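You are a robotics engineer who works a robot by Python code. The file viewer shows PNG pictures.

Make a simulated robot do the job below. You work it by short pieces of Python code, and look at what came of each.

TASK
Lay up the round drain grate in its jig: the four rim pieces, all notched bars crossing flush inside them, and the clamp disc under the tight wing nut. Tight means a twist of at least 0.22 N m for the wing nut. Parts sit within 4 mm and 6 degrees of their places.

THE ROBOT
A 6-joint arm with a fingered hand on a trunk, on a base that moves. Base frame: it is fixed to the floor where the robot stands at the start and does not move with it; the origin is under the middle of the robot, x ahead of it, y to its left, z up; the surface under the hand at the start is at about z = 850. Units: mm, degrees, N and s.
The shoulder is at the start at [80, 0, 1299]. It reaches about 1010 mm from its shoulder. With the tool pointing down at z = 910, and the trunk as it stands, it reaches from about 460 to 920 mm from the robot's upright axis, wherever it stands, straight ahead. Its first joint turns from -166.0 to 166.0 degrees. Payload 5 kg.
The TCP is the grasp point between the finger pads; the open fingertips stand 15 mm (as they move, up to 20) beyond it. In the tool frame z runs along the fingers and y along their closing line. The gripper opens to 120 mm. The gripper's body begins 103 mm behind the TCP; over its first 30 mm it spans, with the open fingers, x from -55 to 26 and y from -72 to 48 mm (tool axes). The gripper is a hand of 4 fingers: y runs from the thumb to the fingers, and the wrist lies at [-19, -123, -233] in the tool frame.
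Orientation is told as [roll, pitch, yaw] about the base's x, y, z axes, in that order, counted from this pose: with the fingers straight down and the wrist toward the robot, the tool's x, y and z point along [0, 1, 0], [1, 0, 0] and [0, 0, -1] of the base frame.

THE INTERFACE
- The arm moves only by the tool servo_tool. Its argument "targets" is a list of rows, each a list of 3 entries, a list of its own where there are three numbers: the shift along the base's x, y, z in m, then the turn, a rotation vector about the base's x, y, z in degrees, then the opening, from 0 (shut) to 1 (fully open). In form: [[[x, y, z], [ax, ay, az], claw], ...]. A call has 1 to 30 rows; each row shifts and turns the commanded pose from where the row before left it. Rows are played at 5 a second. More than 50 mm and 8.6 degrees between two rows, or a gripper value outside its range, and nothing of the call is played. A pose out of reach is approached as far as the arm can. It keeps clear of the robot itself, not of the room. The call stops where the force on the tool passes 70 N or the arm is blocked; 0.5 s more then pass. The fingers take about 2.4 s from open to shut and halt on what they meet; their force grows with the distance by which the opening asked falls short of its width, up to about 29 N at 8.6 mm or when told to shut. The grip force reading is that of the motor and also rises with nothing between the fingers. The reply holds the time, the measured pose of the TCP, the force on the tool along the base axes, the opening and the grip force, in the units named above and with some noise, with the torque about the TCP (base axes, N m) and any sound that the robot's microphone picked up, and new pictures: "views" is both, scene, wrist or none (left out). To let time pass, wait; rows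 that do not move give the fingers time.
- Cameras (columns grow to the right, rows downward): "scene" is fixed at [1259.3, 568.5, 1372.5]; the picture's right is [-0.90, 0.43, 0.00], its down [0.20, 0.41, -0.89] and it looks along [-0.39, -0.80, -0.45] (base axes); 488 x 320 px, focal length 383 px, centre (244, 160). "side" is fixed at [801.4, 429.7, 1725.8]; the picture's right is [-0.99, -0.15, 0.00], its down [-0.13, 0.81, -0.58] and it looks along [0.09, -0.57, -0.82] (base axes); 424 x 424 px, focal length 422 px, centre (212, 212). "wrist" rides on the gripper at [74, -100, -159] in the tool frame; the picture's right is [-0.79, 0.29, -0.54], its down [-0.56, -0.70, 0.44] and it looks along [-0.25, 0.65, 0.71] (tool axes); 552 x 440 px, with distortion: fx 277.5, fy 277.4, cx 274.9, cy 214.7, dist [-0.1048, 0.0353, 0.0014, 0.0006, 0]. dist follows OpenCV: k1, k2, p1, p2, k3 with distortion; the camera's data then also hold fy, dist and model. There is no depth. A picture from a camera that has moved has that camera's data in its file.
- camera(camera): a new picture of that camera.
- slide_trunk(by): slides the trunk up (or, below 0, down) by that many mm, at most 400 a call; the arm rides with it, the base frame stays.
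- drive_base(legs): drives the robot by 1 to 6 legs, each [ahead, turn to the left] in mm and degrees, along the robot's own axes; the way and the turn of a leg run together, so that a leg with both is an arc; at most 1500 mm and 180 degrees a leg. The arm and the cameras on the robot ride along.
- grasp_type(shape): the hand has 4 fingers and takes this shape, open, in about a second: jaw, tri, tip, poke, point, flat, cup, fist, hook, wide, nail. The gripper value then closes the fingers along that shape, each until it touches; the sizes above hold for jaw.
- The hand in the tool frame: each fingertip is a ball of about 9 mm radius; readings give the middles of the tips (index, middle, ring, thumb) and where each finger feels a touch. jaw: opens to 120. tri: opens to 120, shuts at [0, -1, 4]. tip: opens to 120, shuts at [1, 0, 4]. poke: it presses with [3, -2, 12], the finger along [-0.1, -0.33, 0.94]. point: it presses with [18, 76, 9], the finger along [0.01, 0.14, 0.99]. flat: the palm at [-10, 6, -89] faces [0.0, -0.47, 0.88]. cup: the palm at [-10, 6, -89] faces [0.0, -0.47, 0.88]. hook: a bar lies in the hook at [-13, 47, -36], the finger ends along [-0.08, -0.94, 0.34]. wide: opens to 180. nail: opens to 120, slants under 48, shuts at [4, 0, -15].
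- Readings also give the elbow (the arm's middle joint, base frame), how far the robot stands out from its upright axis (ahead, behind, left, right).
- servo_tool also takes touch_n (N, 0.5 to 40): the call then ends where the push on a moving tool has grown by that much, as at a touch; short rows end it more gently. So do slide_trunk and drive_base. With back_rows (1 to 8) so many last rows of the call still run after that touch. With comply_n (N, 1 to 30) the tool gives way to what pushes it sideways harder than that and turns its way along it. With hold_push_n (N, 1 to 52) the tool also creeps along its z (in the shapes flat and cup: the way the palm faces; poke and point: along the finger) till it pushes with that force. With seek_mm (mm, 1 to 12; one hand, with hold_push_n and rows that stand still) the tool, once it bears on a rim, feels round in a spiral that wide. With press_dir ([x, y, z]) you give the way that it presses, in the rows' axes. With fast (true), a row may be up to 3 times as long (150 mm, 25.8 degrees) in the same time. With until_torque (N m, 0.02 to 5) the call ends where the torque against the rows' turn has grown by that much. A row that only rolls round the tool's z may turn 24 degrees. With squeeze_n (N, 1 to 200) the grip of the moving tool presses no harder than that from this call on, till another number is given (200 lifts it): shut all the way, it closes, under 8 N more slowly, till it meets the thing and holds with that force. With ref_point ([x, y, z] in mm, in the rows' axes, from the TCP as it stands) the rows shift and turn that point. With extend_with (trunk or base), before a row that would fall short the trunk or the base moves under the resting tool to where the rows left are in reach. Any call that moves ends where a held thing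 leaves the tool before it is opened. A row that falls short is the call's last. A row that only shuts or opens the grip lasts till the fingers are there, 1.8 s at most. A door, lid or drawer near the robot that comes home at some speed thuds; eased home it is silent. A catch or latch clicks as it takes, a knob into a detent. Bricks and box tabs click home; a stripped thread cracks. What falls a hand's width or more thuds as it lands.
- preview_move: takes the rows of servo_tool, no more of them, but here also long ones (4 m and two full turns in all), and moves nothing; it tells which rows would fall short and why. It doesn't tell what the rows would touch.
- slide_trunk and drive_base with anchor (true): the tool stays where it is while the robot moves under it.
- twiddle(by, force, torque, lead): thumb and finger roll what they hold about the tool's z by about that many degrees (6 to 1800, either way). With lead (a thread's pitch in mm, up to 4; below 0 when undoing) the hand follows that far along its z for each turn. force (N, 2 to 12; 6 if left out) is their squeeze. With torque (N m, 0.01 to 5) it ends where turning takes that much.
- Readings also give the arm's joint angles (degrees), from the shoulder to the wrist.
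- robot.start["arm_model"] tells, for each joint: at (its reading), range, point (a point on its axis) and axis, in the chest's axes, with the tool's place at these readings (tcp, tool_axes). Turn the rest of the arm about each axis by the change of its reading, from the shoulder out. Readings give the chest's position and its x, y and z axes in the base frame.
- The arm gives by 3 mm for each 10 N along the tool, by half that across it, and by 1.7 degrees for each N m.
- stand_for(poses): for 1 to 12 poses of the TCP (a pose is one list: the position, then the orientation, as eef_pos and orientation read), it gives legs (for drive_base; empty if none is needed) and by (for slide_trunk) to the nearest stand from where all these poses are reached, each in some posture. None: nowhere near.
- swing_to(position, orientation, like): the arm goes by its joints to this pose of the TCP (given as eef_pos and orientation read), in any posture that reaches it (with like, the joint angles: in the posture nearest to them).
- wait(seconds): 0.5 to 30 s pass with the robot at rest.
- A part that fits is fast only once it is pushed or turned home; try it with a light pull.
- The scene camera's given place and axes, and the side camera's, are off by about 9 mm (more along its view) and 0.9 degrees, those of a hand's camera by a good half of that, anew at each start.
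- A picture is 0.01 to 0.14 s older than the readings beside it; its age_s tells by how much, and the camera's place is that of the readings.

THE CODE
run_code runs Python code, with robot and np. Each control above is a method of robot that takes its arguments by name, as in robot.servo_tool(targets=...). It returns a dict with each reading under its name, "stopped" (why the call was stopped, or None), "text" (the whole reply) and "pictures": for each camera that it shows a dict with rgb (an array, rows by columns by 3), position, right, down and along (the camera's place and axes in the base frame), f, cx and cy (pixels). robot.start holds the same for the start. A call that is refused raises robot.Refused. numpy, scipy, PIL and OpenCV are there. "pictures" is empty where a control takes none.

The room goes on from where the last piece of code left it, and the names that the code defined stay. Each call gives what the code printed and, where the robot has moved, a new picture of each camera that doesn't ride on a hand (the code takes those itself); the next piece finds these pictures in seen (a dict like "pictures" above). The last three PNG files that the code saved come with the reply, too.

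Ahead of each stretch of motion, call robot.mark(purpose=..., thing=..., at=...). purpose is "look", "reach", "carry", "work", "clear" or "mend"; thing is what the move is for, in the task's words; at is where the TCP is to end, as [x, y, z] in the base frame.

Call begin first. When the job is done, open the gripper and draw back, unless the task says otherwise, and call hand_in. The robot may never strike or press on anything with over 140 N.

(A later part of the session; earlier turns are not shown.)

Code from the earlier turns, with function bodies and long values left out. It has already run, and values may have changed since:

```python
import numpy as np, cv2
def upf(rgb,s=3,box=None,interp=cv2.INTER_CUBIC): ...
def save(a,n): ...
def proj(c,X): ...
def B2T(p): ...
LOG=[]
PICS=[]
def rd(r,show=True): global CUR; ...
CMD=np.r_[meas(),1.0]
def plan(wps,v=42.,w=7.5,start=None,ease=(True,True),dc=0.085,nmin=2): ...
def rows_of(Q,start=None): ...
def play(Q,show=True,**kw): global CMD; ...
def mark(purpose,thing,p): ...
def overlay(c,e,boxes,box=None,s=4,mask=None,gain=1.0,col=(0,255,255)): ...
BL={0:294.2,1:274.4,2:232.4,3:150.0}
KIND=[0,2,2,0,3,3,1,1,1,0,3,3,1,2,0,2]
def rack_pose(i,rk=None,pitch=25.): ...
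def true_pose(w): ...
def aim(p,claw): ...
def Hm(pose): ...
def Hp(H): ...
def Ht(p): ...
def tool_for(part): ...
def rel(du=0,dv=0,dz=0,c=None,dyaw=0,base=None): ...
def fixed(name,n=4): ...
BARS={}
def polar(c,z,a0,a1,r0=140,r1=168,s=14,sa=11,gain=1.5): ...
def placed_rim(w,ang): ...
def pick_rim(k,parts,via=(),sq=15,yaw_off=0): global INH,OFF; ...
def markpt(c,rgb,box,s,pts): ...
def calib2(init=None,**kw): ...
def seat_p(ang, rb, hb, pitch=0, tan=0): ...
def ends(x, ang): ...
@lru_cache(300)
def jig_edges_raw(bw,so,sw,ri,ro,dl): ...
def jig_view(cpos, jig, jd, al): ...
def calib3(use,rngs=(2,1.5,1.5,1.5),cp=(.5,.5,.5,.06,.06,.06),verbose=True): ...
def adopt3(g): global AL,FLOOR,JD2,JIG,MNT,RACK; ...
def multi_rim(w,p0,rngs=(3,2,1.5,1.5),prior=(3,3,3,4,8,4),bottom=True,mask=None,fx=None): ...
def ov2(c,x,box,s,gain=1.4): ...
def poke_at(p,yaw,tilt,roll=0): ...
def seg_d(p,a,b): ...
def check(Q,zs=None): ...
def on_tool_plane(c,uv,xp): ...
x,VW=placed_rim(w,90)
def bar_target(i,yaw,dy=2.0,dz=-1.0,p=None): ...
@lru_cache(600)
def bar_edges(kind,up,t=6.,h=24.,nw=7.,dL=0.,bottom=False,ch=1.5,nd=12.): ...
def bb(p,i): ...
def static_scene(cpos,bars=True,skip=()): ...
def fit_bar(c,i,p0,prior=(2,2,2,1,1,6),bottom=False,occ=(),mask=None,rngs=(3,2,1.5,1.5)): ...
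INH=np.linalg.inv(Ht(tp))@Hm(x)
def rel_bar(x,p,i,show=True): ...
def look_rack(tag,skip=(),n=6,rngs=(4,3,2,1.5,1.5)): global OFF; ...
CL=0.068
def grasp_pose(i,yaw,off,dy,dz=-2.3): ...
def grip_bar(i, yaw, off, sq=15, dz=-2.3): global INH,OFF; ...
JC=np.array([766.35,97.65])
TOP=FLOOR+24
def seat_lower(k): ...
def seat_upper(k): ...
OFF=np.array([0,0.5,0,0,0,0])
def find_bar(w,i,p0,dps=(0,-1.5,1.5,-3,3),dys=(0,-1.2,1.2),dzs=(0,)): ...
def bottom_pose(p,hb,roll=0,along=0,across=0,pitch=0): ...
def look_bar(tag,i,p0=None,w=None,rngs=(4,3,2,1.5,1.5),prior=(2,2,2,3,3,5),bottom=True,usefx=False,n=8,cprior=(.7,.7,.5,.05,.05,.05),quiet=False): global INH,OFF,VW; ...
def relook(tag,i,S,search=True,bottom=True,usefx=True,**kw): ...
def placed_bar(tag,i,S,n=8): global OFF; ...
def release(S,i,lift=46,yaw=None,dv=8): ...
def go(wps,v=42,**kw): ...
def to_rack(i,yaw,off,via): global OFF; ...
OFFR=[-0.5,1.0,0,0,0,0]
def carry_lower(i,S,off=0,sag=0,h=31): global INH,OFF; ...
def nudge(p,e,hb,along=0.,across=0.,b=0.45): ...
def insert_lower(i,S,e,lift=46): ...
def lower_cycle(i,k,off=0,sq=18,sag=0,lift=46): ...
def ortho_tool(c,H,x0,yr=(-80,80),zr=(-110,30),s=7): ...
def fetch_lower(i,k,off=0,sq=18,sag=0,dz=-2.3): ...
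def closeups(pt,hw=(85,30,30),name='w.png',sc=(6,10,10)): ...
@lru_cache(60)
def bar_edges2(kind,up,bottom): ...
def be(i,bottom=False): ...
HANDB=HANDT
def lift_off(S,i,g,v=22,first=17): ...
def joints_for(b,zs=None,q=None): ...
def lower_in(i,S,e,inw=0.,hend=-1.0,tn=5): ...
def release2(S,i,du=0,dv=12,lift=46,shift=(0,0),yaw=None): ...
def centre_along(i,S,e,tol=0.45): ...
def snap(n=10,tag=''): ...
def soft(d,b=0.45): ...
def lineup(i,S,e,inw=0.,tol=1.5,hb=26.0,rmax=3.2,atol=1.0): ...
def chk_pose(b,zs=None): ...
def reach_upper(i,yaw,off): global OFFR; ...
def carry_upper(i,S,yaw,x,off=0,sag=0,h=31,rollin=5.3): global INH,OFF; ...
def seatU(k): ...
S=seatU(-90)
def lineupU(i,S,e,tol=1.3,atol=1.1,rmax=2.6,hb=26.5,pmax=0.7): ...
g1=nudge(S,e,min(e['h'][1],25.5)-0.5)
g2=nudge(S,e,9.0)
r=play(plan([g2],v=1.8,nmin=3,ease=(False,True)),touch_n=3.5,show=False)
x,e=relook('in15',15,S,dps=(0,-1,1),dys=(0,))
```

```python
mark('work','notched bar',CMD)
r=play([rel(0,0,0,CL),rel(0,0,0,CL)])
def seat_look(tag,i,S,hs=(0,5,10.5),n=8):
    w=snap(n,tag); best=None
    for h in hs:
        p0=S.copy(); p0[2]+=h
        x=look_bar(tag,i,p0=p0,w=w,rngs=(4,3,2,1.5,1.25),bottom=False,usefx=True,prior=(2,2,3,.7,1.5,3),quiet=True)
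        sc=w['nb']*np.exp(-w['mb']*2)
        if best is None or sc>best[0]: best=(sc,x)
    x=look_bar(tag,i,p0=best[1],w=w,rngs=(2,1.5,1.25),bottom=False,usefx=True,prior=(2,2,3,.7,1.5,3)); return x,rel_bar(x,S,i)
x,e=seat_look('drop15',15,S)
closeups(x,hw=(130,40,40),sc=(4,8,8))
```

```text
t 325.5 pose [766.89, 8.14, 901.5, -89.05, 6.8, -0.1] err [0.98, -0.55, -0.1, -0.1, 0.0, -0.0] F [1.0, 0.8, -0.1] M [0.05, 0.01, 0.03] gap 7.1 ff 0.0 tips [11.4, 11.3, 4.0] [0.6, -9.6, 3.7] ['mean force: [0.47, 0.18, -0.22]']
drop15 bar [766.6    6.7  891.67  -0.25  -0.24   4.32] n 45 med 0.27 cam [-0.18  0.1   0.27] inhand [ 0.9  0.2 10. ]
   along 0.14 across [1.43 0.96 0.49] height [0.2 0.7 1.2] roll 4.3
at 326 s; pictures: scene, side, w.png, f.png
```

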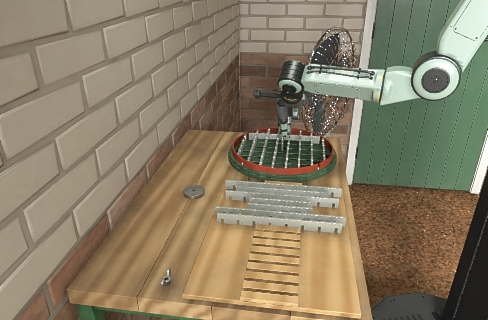

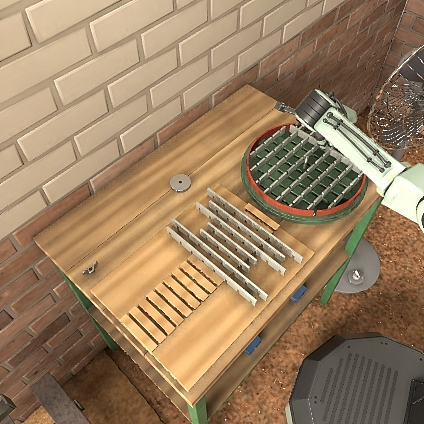

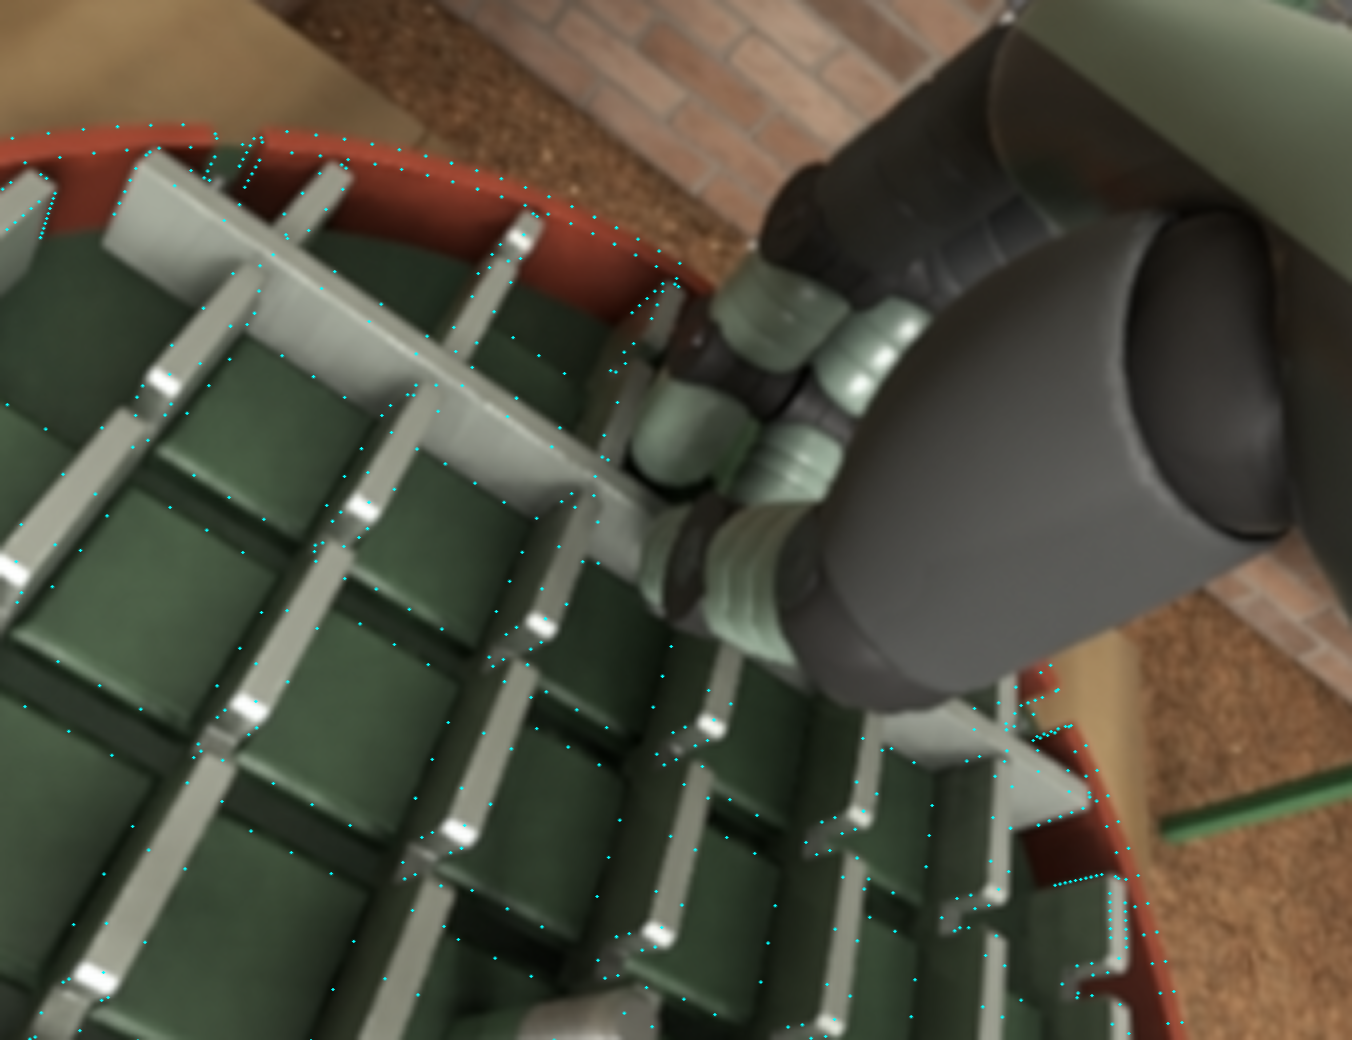

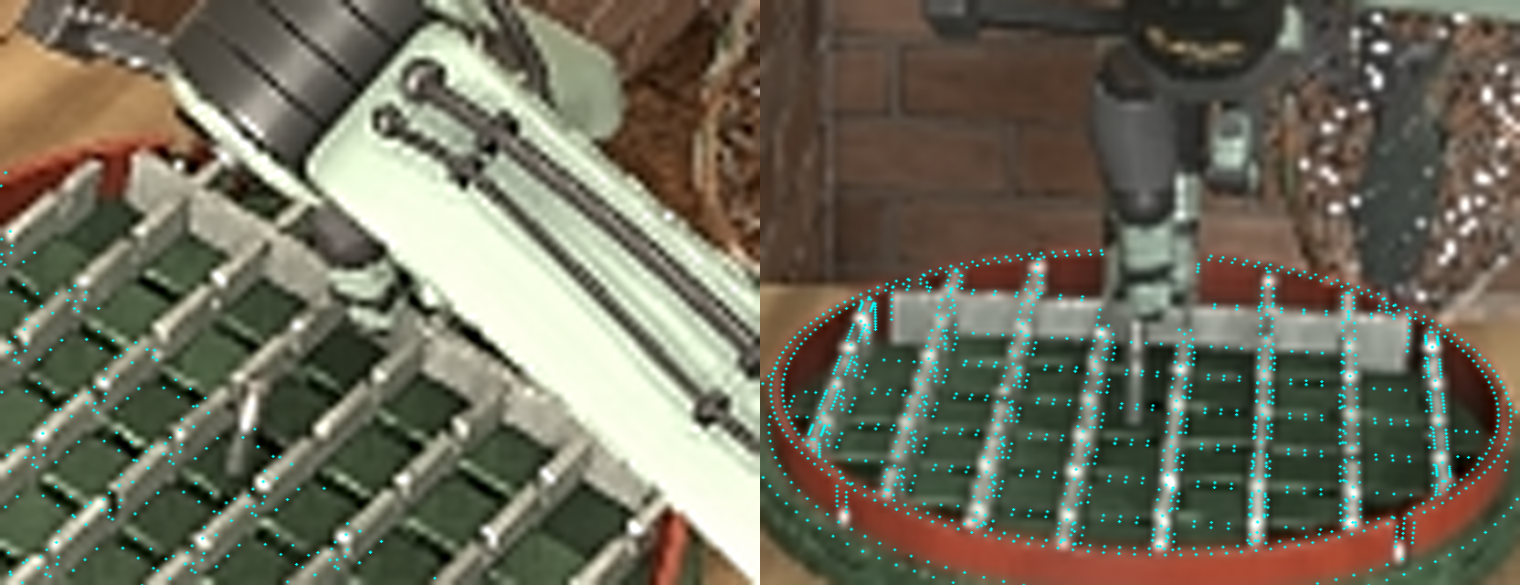

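```python
def keep_bar(i,x,S):
    p=S.copy(); p[:2]=x[:2]*0.5+S[:2]*0.5; p[2]=TOP+0.2; BARS[i]=p
keep_bar(15,x,S)
def reach_upper(i,yaw,off):
    global OFFR
    c=CMD.copy(); p=rack_pose(i); s=np.sign(yaw); k=c[1]-JC[1]; OFFR=[0,0.5,0,0,0,0]; ut=p[0]+off
    via=[]
    if k<-40: via=[[c[0],c[1]+5,c[2]+24,c[3],c[4]*.8,c[5]*.8],[c[0]*.9+ut*.1,max(c[1]+25,JC[1]-50),950,c[3],c[4]*.5,c[5]*.5],[c[0]*.6+ut*.4,JC[1]+45,953,c[3],c[4]*.2,0]]
    elif k<40: via=[[c[0],c[1],c[2]+26,c[3],c[4]*.9,c[5]*.9],[c[0],c[1]+12,950,c[3],c[4]*.6,c[5]*.6],[c[0]*.6+ut*.4,JC[1]+95,953,c[3],c[4]*.2,0]]
    else: via=[[c[0],c[1]+6,c[2]+24,c[3],c[4]*.7,c[5]*.7]]
    via+=[[ut,p[1]-28,934,yaw,0,0]]
    to_rack(i,yaw,off,via)
reach_upper(14,-90,-19.3)
x=grip_bar(14,-90,-19.3,sq=24,dz=-2.0)
S=seatU(-18); x,e=carry_upper(14,S,-90,x,off=-19.3,sag=4.0,h=34,rollin=6.3)
print(CMD,CUR['fingertips']); closeups(x,hw=(130,40,40),sc=(4,8,8))
```

```text
n 12 q4min 80 q6min -110 arm-over-bench 174 fan 49 err 0.0
hover [-0.82  0.58 17.58 -0.25  0.18 -0.02] cam [-1.08  0.24 -0.66] 1594 0.3 thumb [0.2, -14.0, 4.2]
down [ 0.95 -0.86  2.27 -0.21 -0.02 -0.11] F [ 0.2 -0.8  0.1] None
t 331.5 pose [732.45, 329.3, 885.1, -90.55, -0.0, 0.0] err [0.54, -1.59, 1.36, -0.38, 0.18, -0.02] F [0.3, -1.2, -0.2] M [0.02, 0.01, 0.04] gap 5.4 ff 23.7 tips [8.8, 10.0, 4.5] [0.5, -7.5, 2.2] ['mean force: [0.36, -0.79, 0.26]', 'touch: [[9.7, 4.1, 3.8], [-11.9, 4.7, 2.3], -, [0.2, -1.4, 3.6]]']
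grip14 bar [751.17 331.51 885.94  -0.2    0.09  -4.54] n 54 med 0.22 cam [-0.33  0.75  0.05] inhand [19.1 -1.6 -1.5]
n 14 q4min 79 q6min -110 arm-over-bench 161 fan 111 err 0.0
over14 bar [768.11  75.08 925.88   0.46   0.77   3.33] n 102 med 0.26 cam [ 0.76 -0.33 -0.5 ] inhand [19.7  2.2 -0.7]
   along 1.19 across [-4.31 -3.08 -1.84] height [36.9 34.9 32.9] roll 3.3
[747.31507051  77.45450761 923.40867617 -89.63640818   5.43367899   3.9093106    0.        ] [[11.2, 10.2, 3.2], [-12.3, 10.0, 2.3], [-32.9, -5.0, -77.5], [-0.3, -7.9, 1.8]]
at 335 s; pictures: scene, side, w.png, f.png
```

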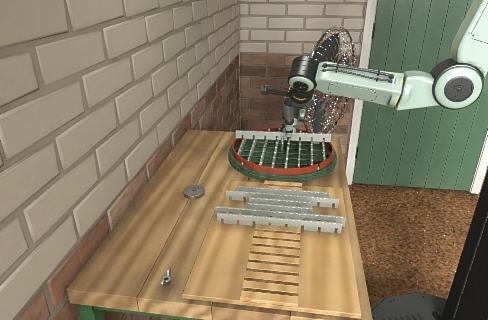

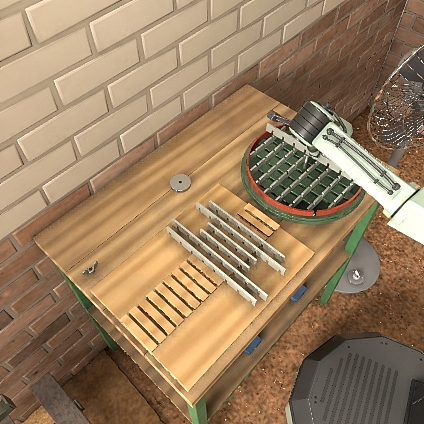

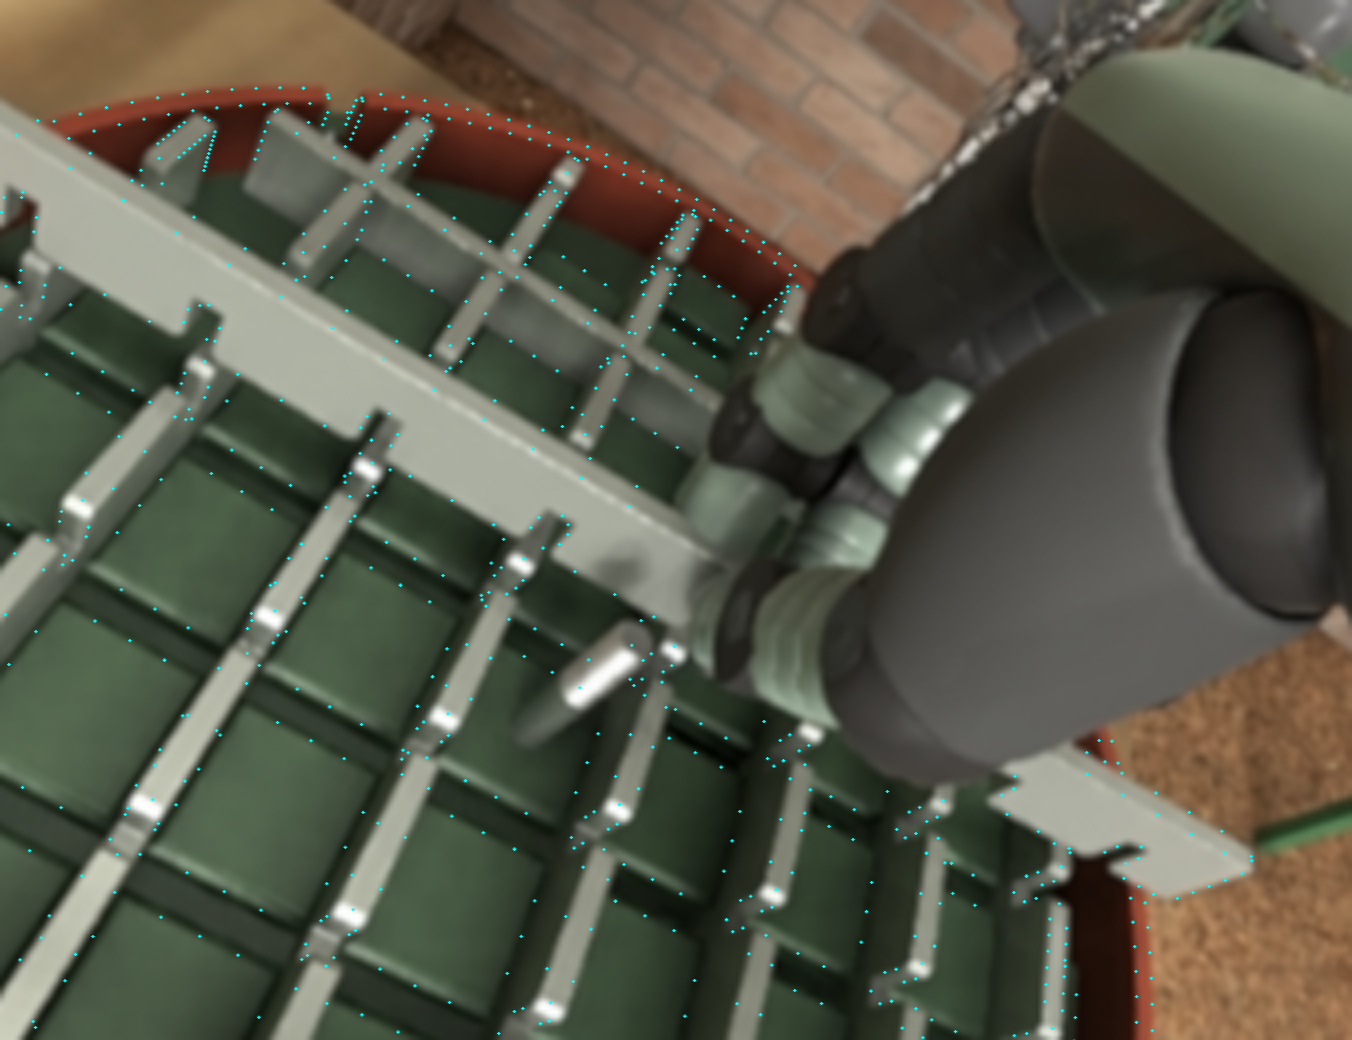

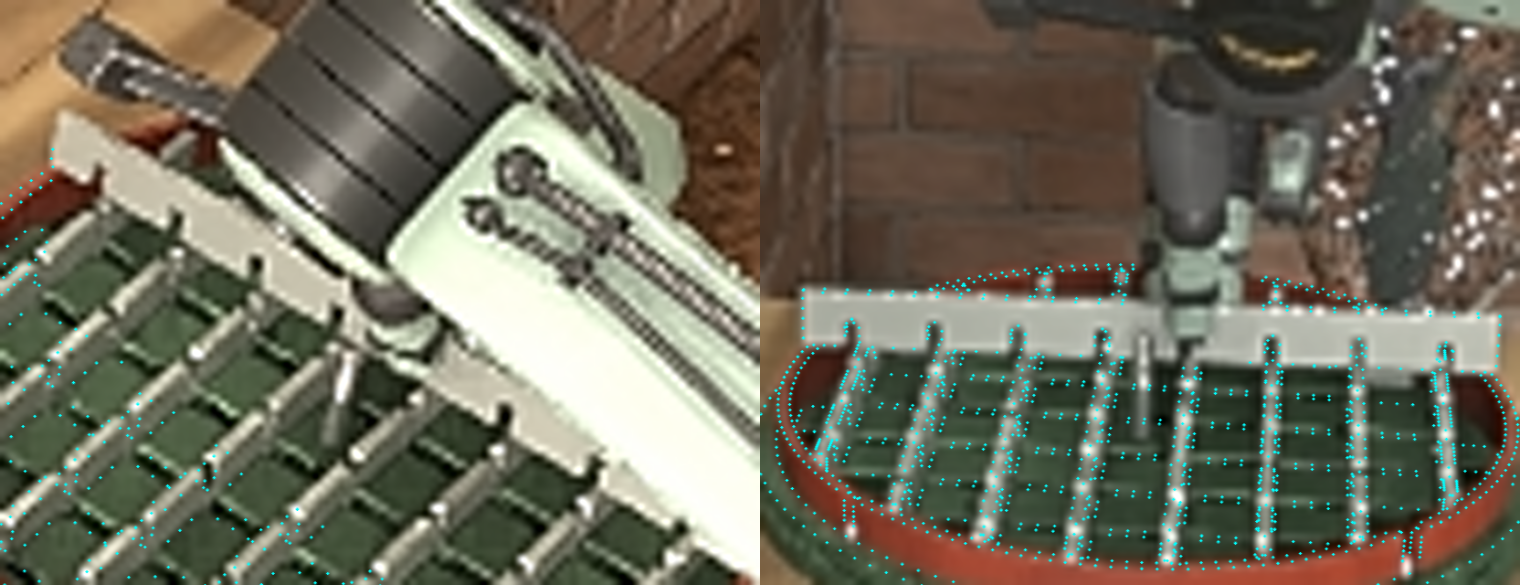

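```python
def lower_upper(i,S,e,hrel=13.5,**kw):
    e=lineupU(i,S,e,**kw)
    g1=nudge(S,e,min(e['h'][1],25.5)-0.5); g2=nudge(S,e,hrel)
    r=play(plan([g1,g2],v=4.0,nmin=3),touch_n=4,show=False); print(r['stopped'],B2T(r['contact_force']).round(1)); 
    return relook('low%d'%i,i,S,dps=(0,-1,1),dys=(0,))
x,e=lower_upper(14,S,e,13.0,hb=27.5,atol=1.3,tol=1.5)
closeups(x,hw=(130,40,40),sc=(4,8,8)); print(CMD)
```

```text
line14 bar [765.75  79.73 919.28   0.41   0.11   1.37] n 99 med 0.28 cam [-0.15 -0.9  -0.76] inhand [19.9  2.2 -0.9]
   along -0.90 across [-0.35  0.75  1.85] height [28.5 28.2 28. ] roll 1.4
line14 bar [766.58  79.14 917.34  -0.08  -0.25   1.36] n 99 med 0.28 cam [-0.85 -0.96 -1.26] inhand [19.8  2.1 -0.6]
   along 0.10 across [0.31 0.16 0.01] height [25.7 26.3 27. ] roll 1.4
stopped in row 6: the force on the tool changed by as much as was asked; the commanded pose now lies on the row's line, as far along as the tool got [ 0.2  1.3 -2.1]
low14 bar [766.36  80.41 906.76   2.04  -1.24   1.1 ] n 87 med 0.25 cam [-0.62 -0.22  0.21] inhand [20.   1.4 -1.2]
   along 0.27 across [-3.93  1.34  6.62] height [12.5 15.7 18.9] roll 1.1
[745.85134816  81.72261896 903.9        -90.44662212   7.6          4.5          0.        ]
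at 339 s; pictures: scene, side, w.png, f.png
```

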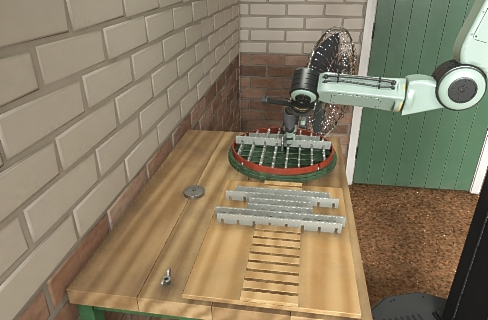

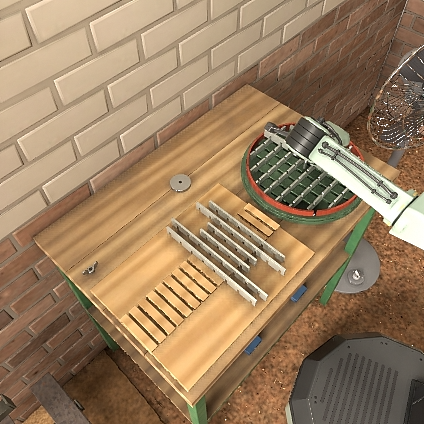

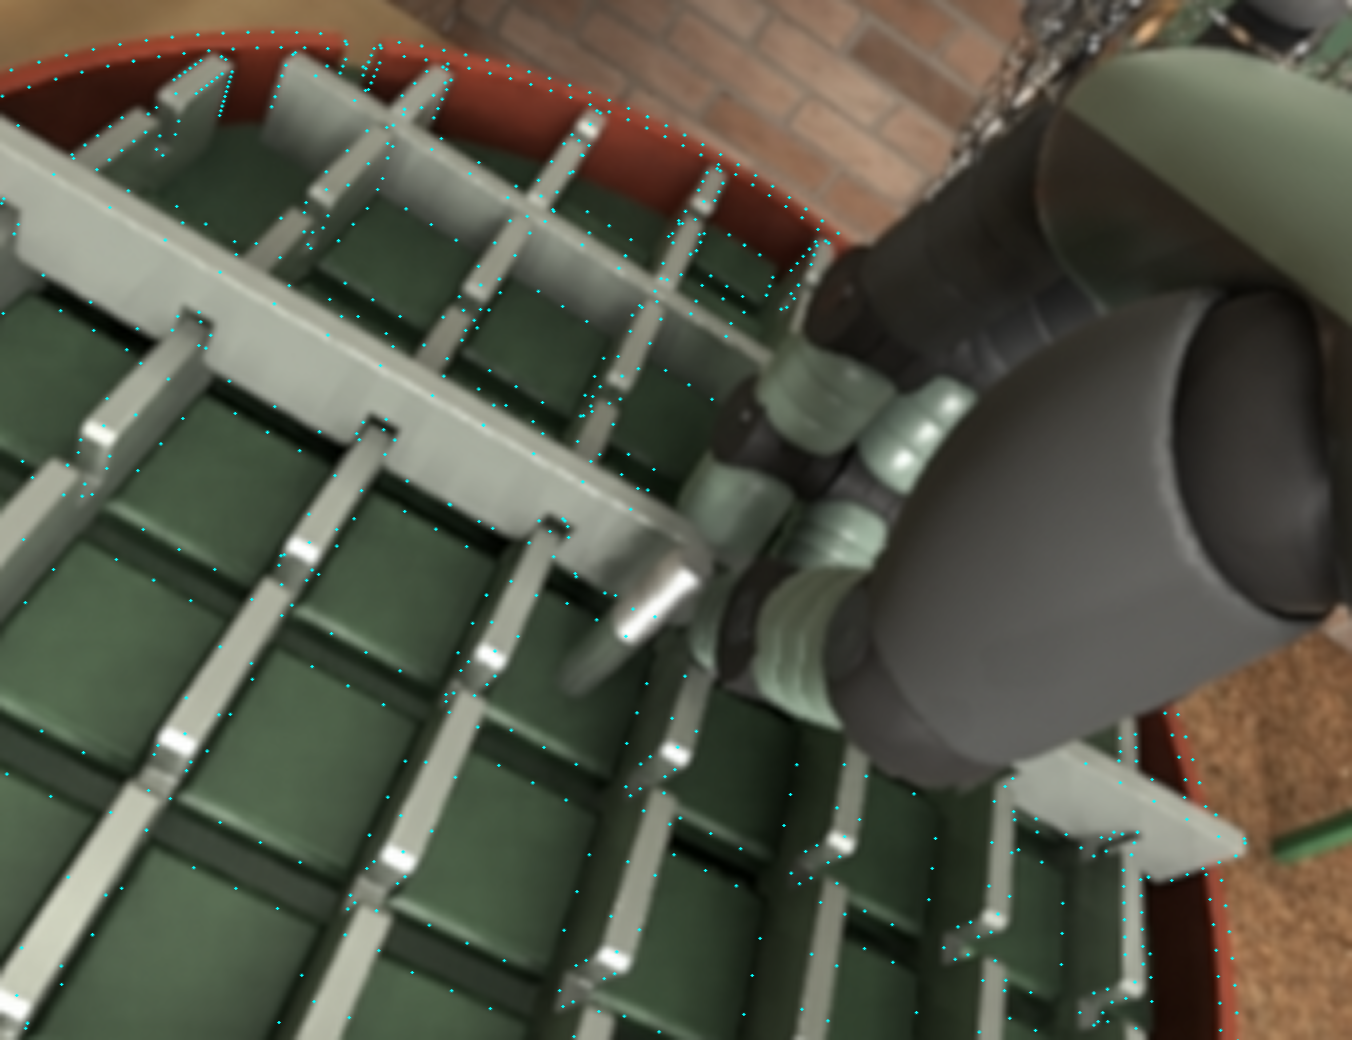

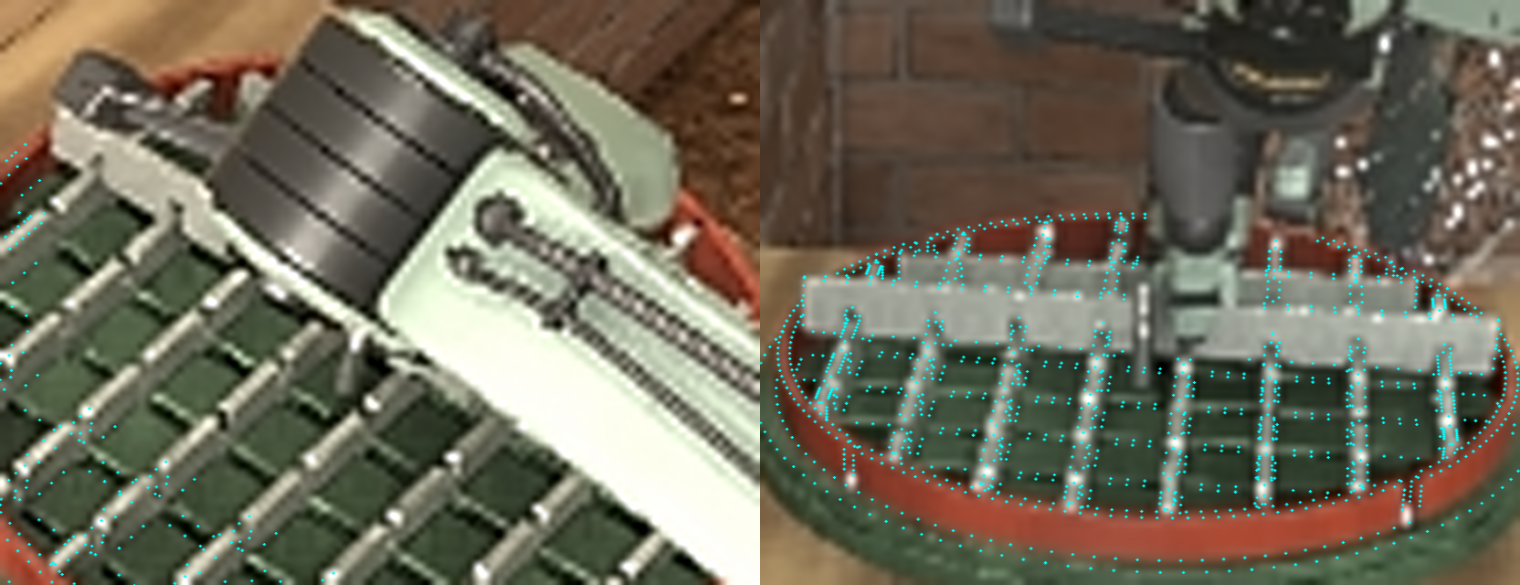

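```python
print(CUR['text'])
for r_ in LOG[-4:]: print(r_['clock'],B2T(r_['contact_force']).round(1),B2T(r_['moment']).round(2),r_['fingertips'],[l for l in r_['text'].split('\n') if l.startswith('touch')])
for q in PICS[-4:]: print(q['tag'],q['clock'],(true_pose(q)-q['cmd'][:6]).round(2),q['dc'].round(2),q['cmd'].round(2), Hp(np.linalg.inv(Ht(true_pose(q)))@Hm(q['bar'][1])).round(2))
save(overlay(VW[0][0],VW[0][1],VW[0][2],s=2.5,mask=HANDB),'w.png')
c=fixed('scene',16); p=proj(c,[JC[0],JC[1],905])[0].astype(int); save(upf(c['rgb'],11,(p[0]-60,p[1]-30,p[0]+60,p[1]+20)),'f.png')
```

```text
clock: 339.2
eef_pos: [663.1, -351.1, 903.9]
orientation: [4.5, -7.6, -124.6]
contact_force: [0.9, 1.0, -2.1]
moment: [0.03, 0.02, 0.03]
finger_gap: 5.0
finger_force: 24.1
shape: tri
fingertips: [[11.2, 10.2, 3.2], [-9.0, 10.8, 3.1], [-32.9, -5.0, -77.5], [1.8, -8.1, 1.9]]
touch: [[11.3, 2.0, 3.9], [-10.8, 4.4, 2.8], -, [1.4, -1.5, 2.3]]
joint angles: [22.8, 6.7, 0.0, 86.0, -44.2, -85.4, 87.8]
elbow: [454.6, 10.8, 1139.4]
joints allow a turn about the tool's z of: [90.0, -240.0]
trunk travel left (down, up): [-818.0, 22.0]
robot x, y, heading: [308.5, 85.2, -16.1]
stands out: [582.0, 296.0, 338.0, 374.0]
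chest position: [309.6, 86.9, 1538.6]
chest axes: [[0.9607, -0.2774, -0.0001], [0.2774, 0.9607, 0.0002], [0.0001, -0.0002, 1.0]]
stops so far: 1
stopped in row 6: the force on the tool changed by as much as was asked; the commanded pose now lies on the row's line, as far along as the tool got
334.8 [ 0.3  0.7 -2.7] [0.01 0.03 0.02] [[11.2, 10.2, 3.2], [-12.3, 10.0, 2.3], [-32.9, -5.0, -77.5], [-0.3, -7.9, 1.8]] ['touch: [[11.4, 4.3, 4.5], [-11.7, 4.3, 2.7], -, [-0.5, -1.1, 3.4]]']
336.3 [ 0.9  1.  -2.2] [-0.02  0.05  0.01] [[11.2, 10.2, 3.2], [-12.3, 10.0, 2.3], [-32.9, -5.0, -77.5], [-0.3, -7.9, 1.8]] ['touch: [[10.6, 4.2, 4.5], [-11.8, 4.5, 3.1], -, [-0.5, -0.5, 3.2]]']
337.4 [ 0.2 -0.1 -2.5] [0.02 0.04 0.01] [[11.2, 10.2, 3.2], [-12.3, 10.0, 2.3], [-32.9, -5.0, -77.5], [-0.3, -7.9, 1.8]] ['touch: [[10.2, 3.6, 4.3], [-11.6, 3.8, 3.0], -, [0.1, -1.0, 3.2]]']
339.2 [ 0.2  1.3 -2.1] [0.01 0.03 0.03] [[11.2, 10.2, 3.2], [-9.0, 10.8, 3.1], [-32.9, -5.0, -77.5], [1.8, -8.1, 1.9]] ['touch: [[11.3, 2.0, 3.9], [-10.8, 4.4, 2.8], -, [1.4, -1.5, 2.3]]']
over14 334.8 [ 0.42 -0.11  0.92 -0.21 -0.04 -0.49] [ 0.76 -0.33 -0.5   0.01  0.01  0.02] [747.32  77.45 923.41 -89.64   5.43   3.91   0.  ] [  20.42    2.45   -0.11   -0.38   -4.16 -171.25]
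line14 336.3 [-0.28  1.47  1.74  0.17 -0.25 -0.51] [-0.15 -0.9  -0.76  0.02  0.02  0.06] [746.44  80.99 915.71 -90.19   7.95   4.7    0.  ] [  19.65    2.95   -0.01   -0.44   -4.24 -170.89]
line14 337.4 [ 0.9   1.34  1.62  0.07 -0.3  -0.09] [-0.85 -0.96 -1.26  0.04  0.03  0.03] [746.9   80.76 914.55 -90.62   7.95   4.7    0.  ] [  18.81    2.91    0.73   -0.43   -4.3  -170.95]
low14 339.2 [ 1.33  0.12 -0.28 -0.05 -0.07  0.12] [-0.62 -0.22  0.21  0.01  0.05  0.02] [745.85  81.72 903.9  -90.45   7.6    4.5    0.  ] [  19.37    1.66   -1.39   -2.35   -3.06 -171.18]
at 339 s; pictures: w.png, f.png
```

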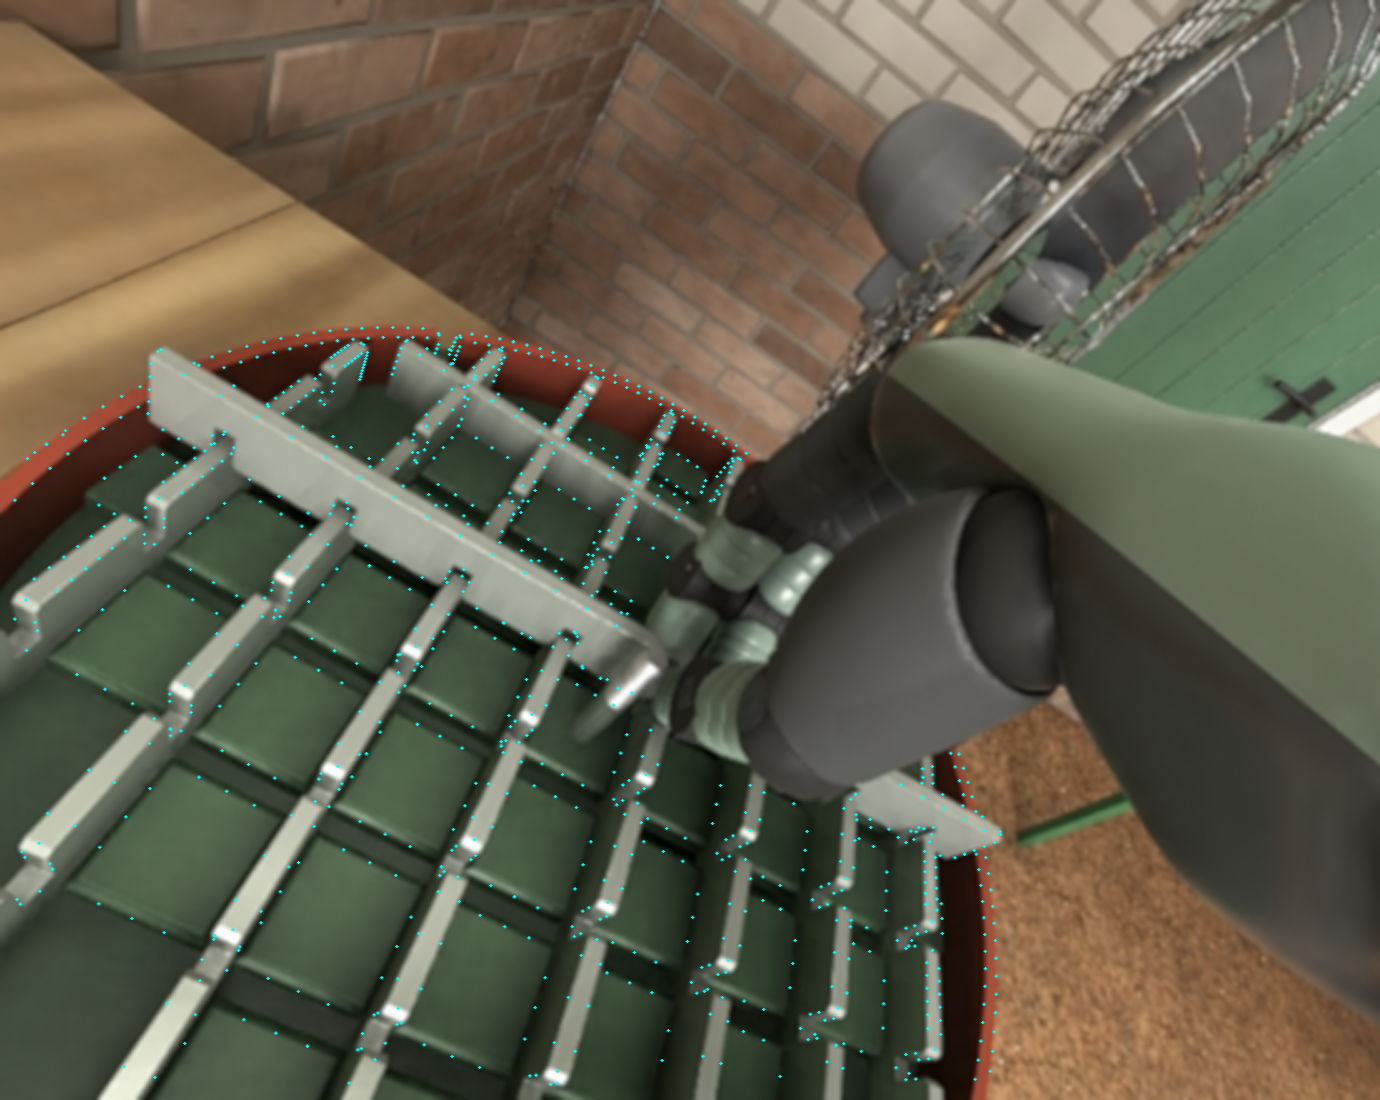

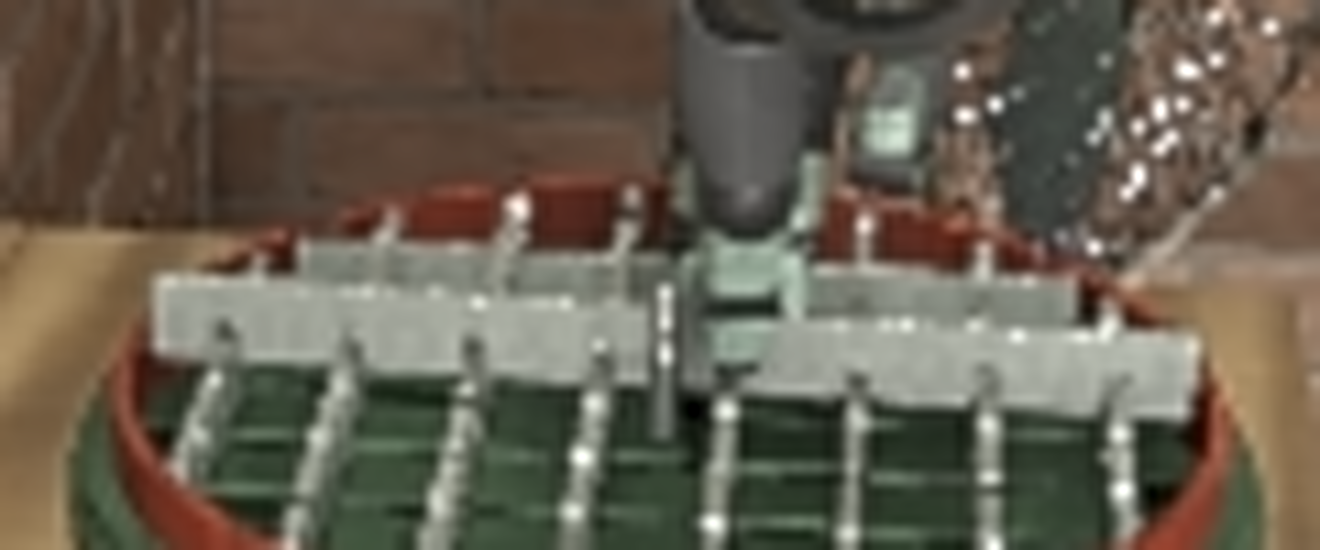

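```python
g=aim(tool_for(bottom_pose(S,15.0,1.0,0.15,0.4,0)),0); print(g-CMD)
r=play(plan([g],v=2.0,w=0.9,nmin=3),touch_n=5,show=False); print(r['stopped'],B2T(r['contact_force']).round(1),B2T(r['moment']).round(2),r['fingertips'])
x,e=relook('low14',14,S,dps=(0,-1,1),dys=(0,1,-1))
save(overlay(VW[0][0],VW[0][1],VW[0][2],s=2.5,mask=HANDB),'w.png')
```

```text
[ 0.37900894 -0.17731204 -0.29622586 -1.89254711  0.1564132  -1.24267688  0.        ]
None [-0.6  0.8  0.4] [0.05 0.02 0.02] [[11.2, 10.2, 3.2], [-9.0, 10.8, 3.1], [-32.9, -5.0, -77.5], [1.8, -8.1, 1.9]]
low14 bar [766.36  79.03 906.61  -0.04   0.04  -0.16] n 91 med 0.28 cam [ 0.06 -2.03 -0.54] inhand [20.2  1.3 -1.3]
   along -0.25 across [-0.54 -0.59 -0.63] height [15.7 15.6 15.5] roll -0.2
at 341 s; pictures: scene, side, w.png
```

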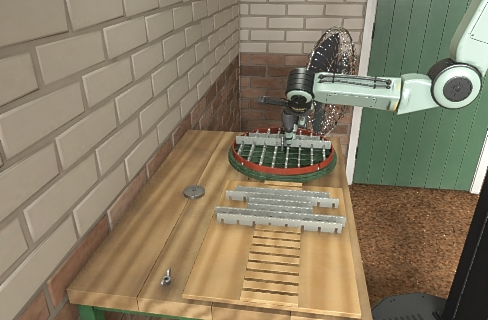

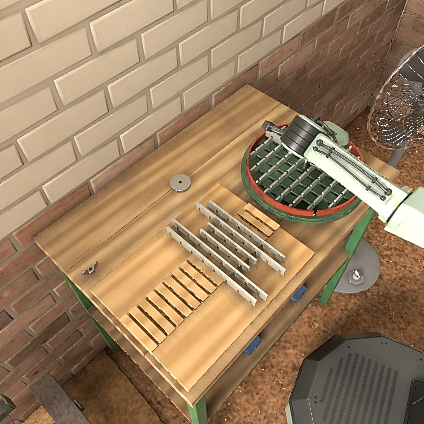

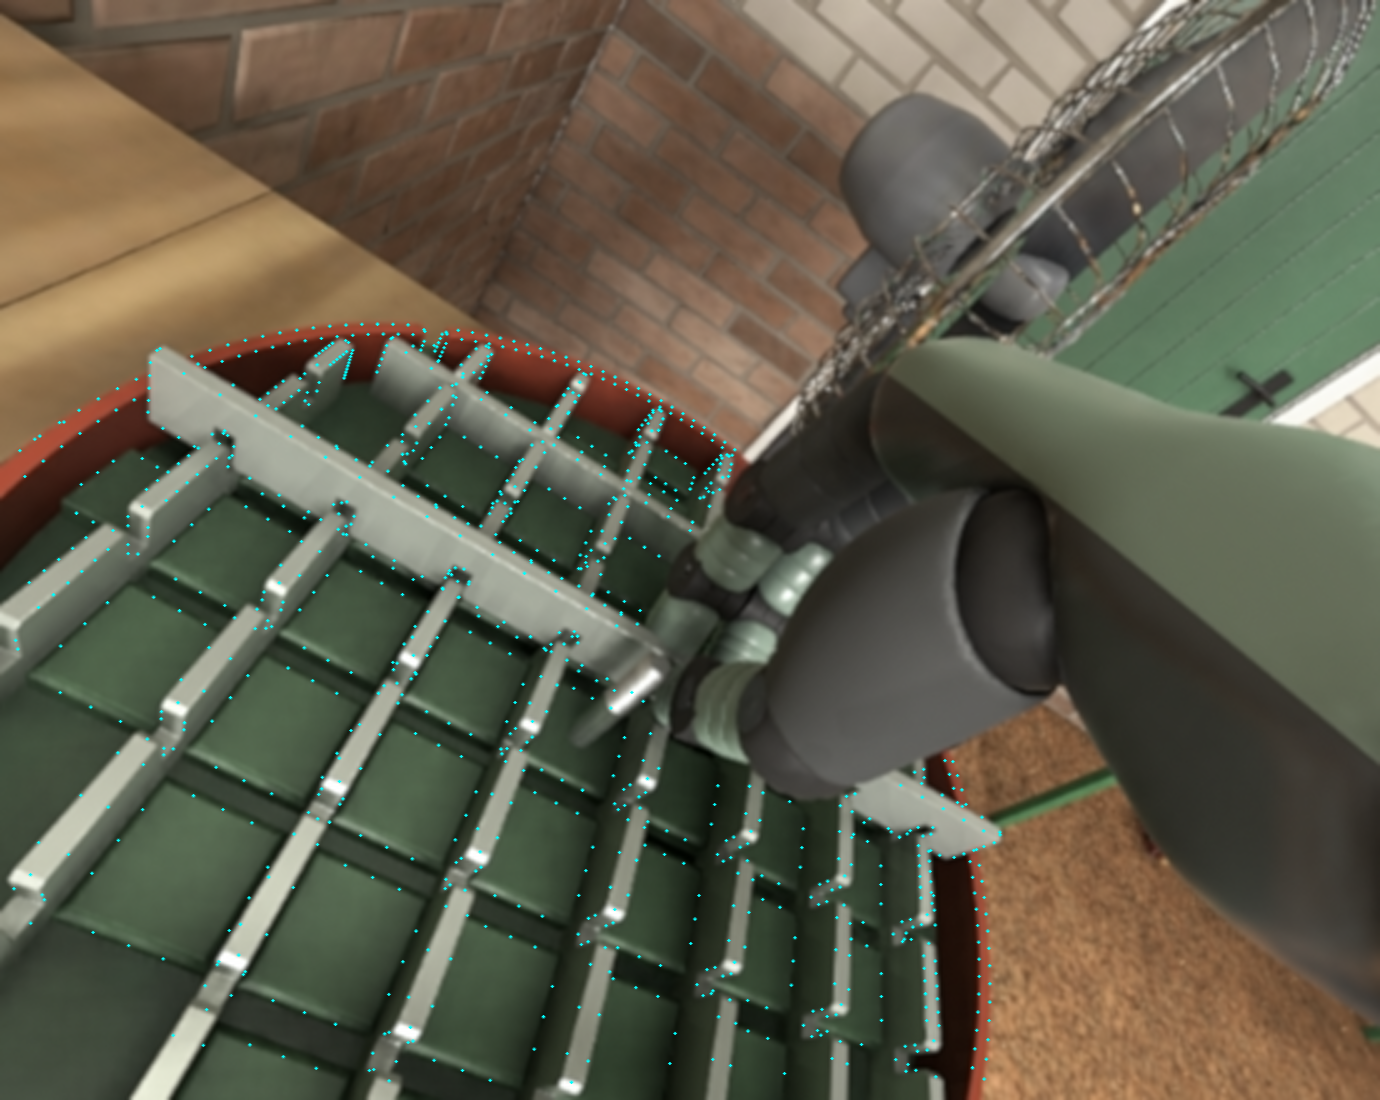

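```python
print(CUR['text'])
tp=true_pose(PICS[-1]); tp[:3]+=PICS[-1]['dc'][:3]; H=Ht(tp); print(tp)
for f in CUR['fingertips']: print((H@np.r_[f,1])[:3]-[JC[0],JC[1],TOP])
print('stud top in tool',np.linalg.inv(H)@[JC[0],JC[1],922.5,1])
```

```text
clock: 340.6
eef_pos: [662.8, -352.6, 903.9]
orientation: [3.1, -8.2, -126.5]
contact_force: [-0.1, 1.0, 0.4]
moment: [0.05, -0.01, 0.02]
finger_gap: 5.0
finger_force: 23.9
shape: tri
fingertips: [[11.2, 10.2, 3.2], [-9.0, 10.8, 3.1], [-32.9, -5.0, -77.5], [1.8, -8.1, 1.9]]
touch: [[11.7, 2.9, 3.3], [-11.1, 4.1, 4.0], -, [1.5, -2.4, 4.3]]
joint angles: [22.4, 8.3, 0.0, 83.9, -44.9, -87.7, 88.9]
elbow: [462.4, 4.5, 1140.8]
joints allow a turn about the tool's z of: [90.0, -240.0]
trunk travel left (down, up): [-818.0, 22.0]
robot x, y, heading: [308.5, 85.2, -16.1]
stands out: [590.0, 296.0, 338.0, 374.0]
chest position: [309.8, 87.0, 1538.6]
chest axes: [[0.9607, -0.2775, -0.0003], [0.2775, 0.9607, 0.0001], [0.0002, -0.0001, 1.0]]
stops so far: 1
[746.27407762  80.87923829 904.04162332 -92.46374413   8.05700531   3.19673145]
[ -9.17503385 -27.70905932  11.88525193]
[-29.36225252 -27.57911114  10.95288089]
[-56.54414865   0.3516007   87.09898952]
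[-17.84059553  -9.09152563  10.0865078 ]
stud top in tool [ 20.46321276 -14.85726455 -19.6349533    1.        ]
at 341 s; pictures: none, as the robot has not moved
```

```python
mark('work','notched bar',CMD)
r=play([rel(0,0,0,CL),rel(0,0,1.0,CL),rel(0,0,1.0,CL)])
x,e=seat_look('drop14',14,S)
save(overlay(VW[0][0],VW[0][1],VW[0][2],s=2.5,mask=HANDB),'w.png')
```

```text
t 341.6 pose [746.08, 80.31, 904.0, -92.35, 8.0, 3.1] err [-0.15, -1.24, -0.6, -0.01, 0.24, -0.16] F [-0.5, -0.9, 0.2] M [0.01, -0.02, 0.04] gap 8.6 ff 0.0 tips [10.9, 10.4, 3.7] [1.5, -8.7, 1.3] ['touch: [-, -, -, [2.8, -12.5, 14.3]]']
drop14 bar [766.42  80.86 891.75  -0.13  -0.02   1.87] n 56 med 0.27 cam [ 0.05 -0.33 -0.28] inhand [19.8 -1.  13.9]
   along -0.17 across [2.38 2.09 1.8 ] height [0.7 0.7 0.8] roll 1.9
at 342 s; pictures: scene, side, w.png
```

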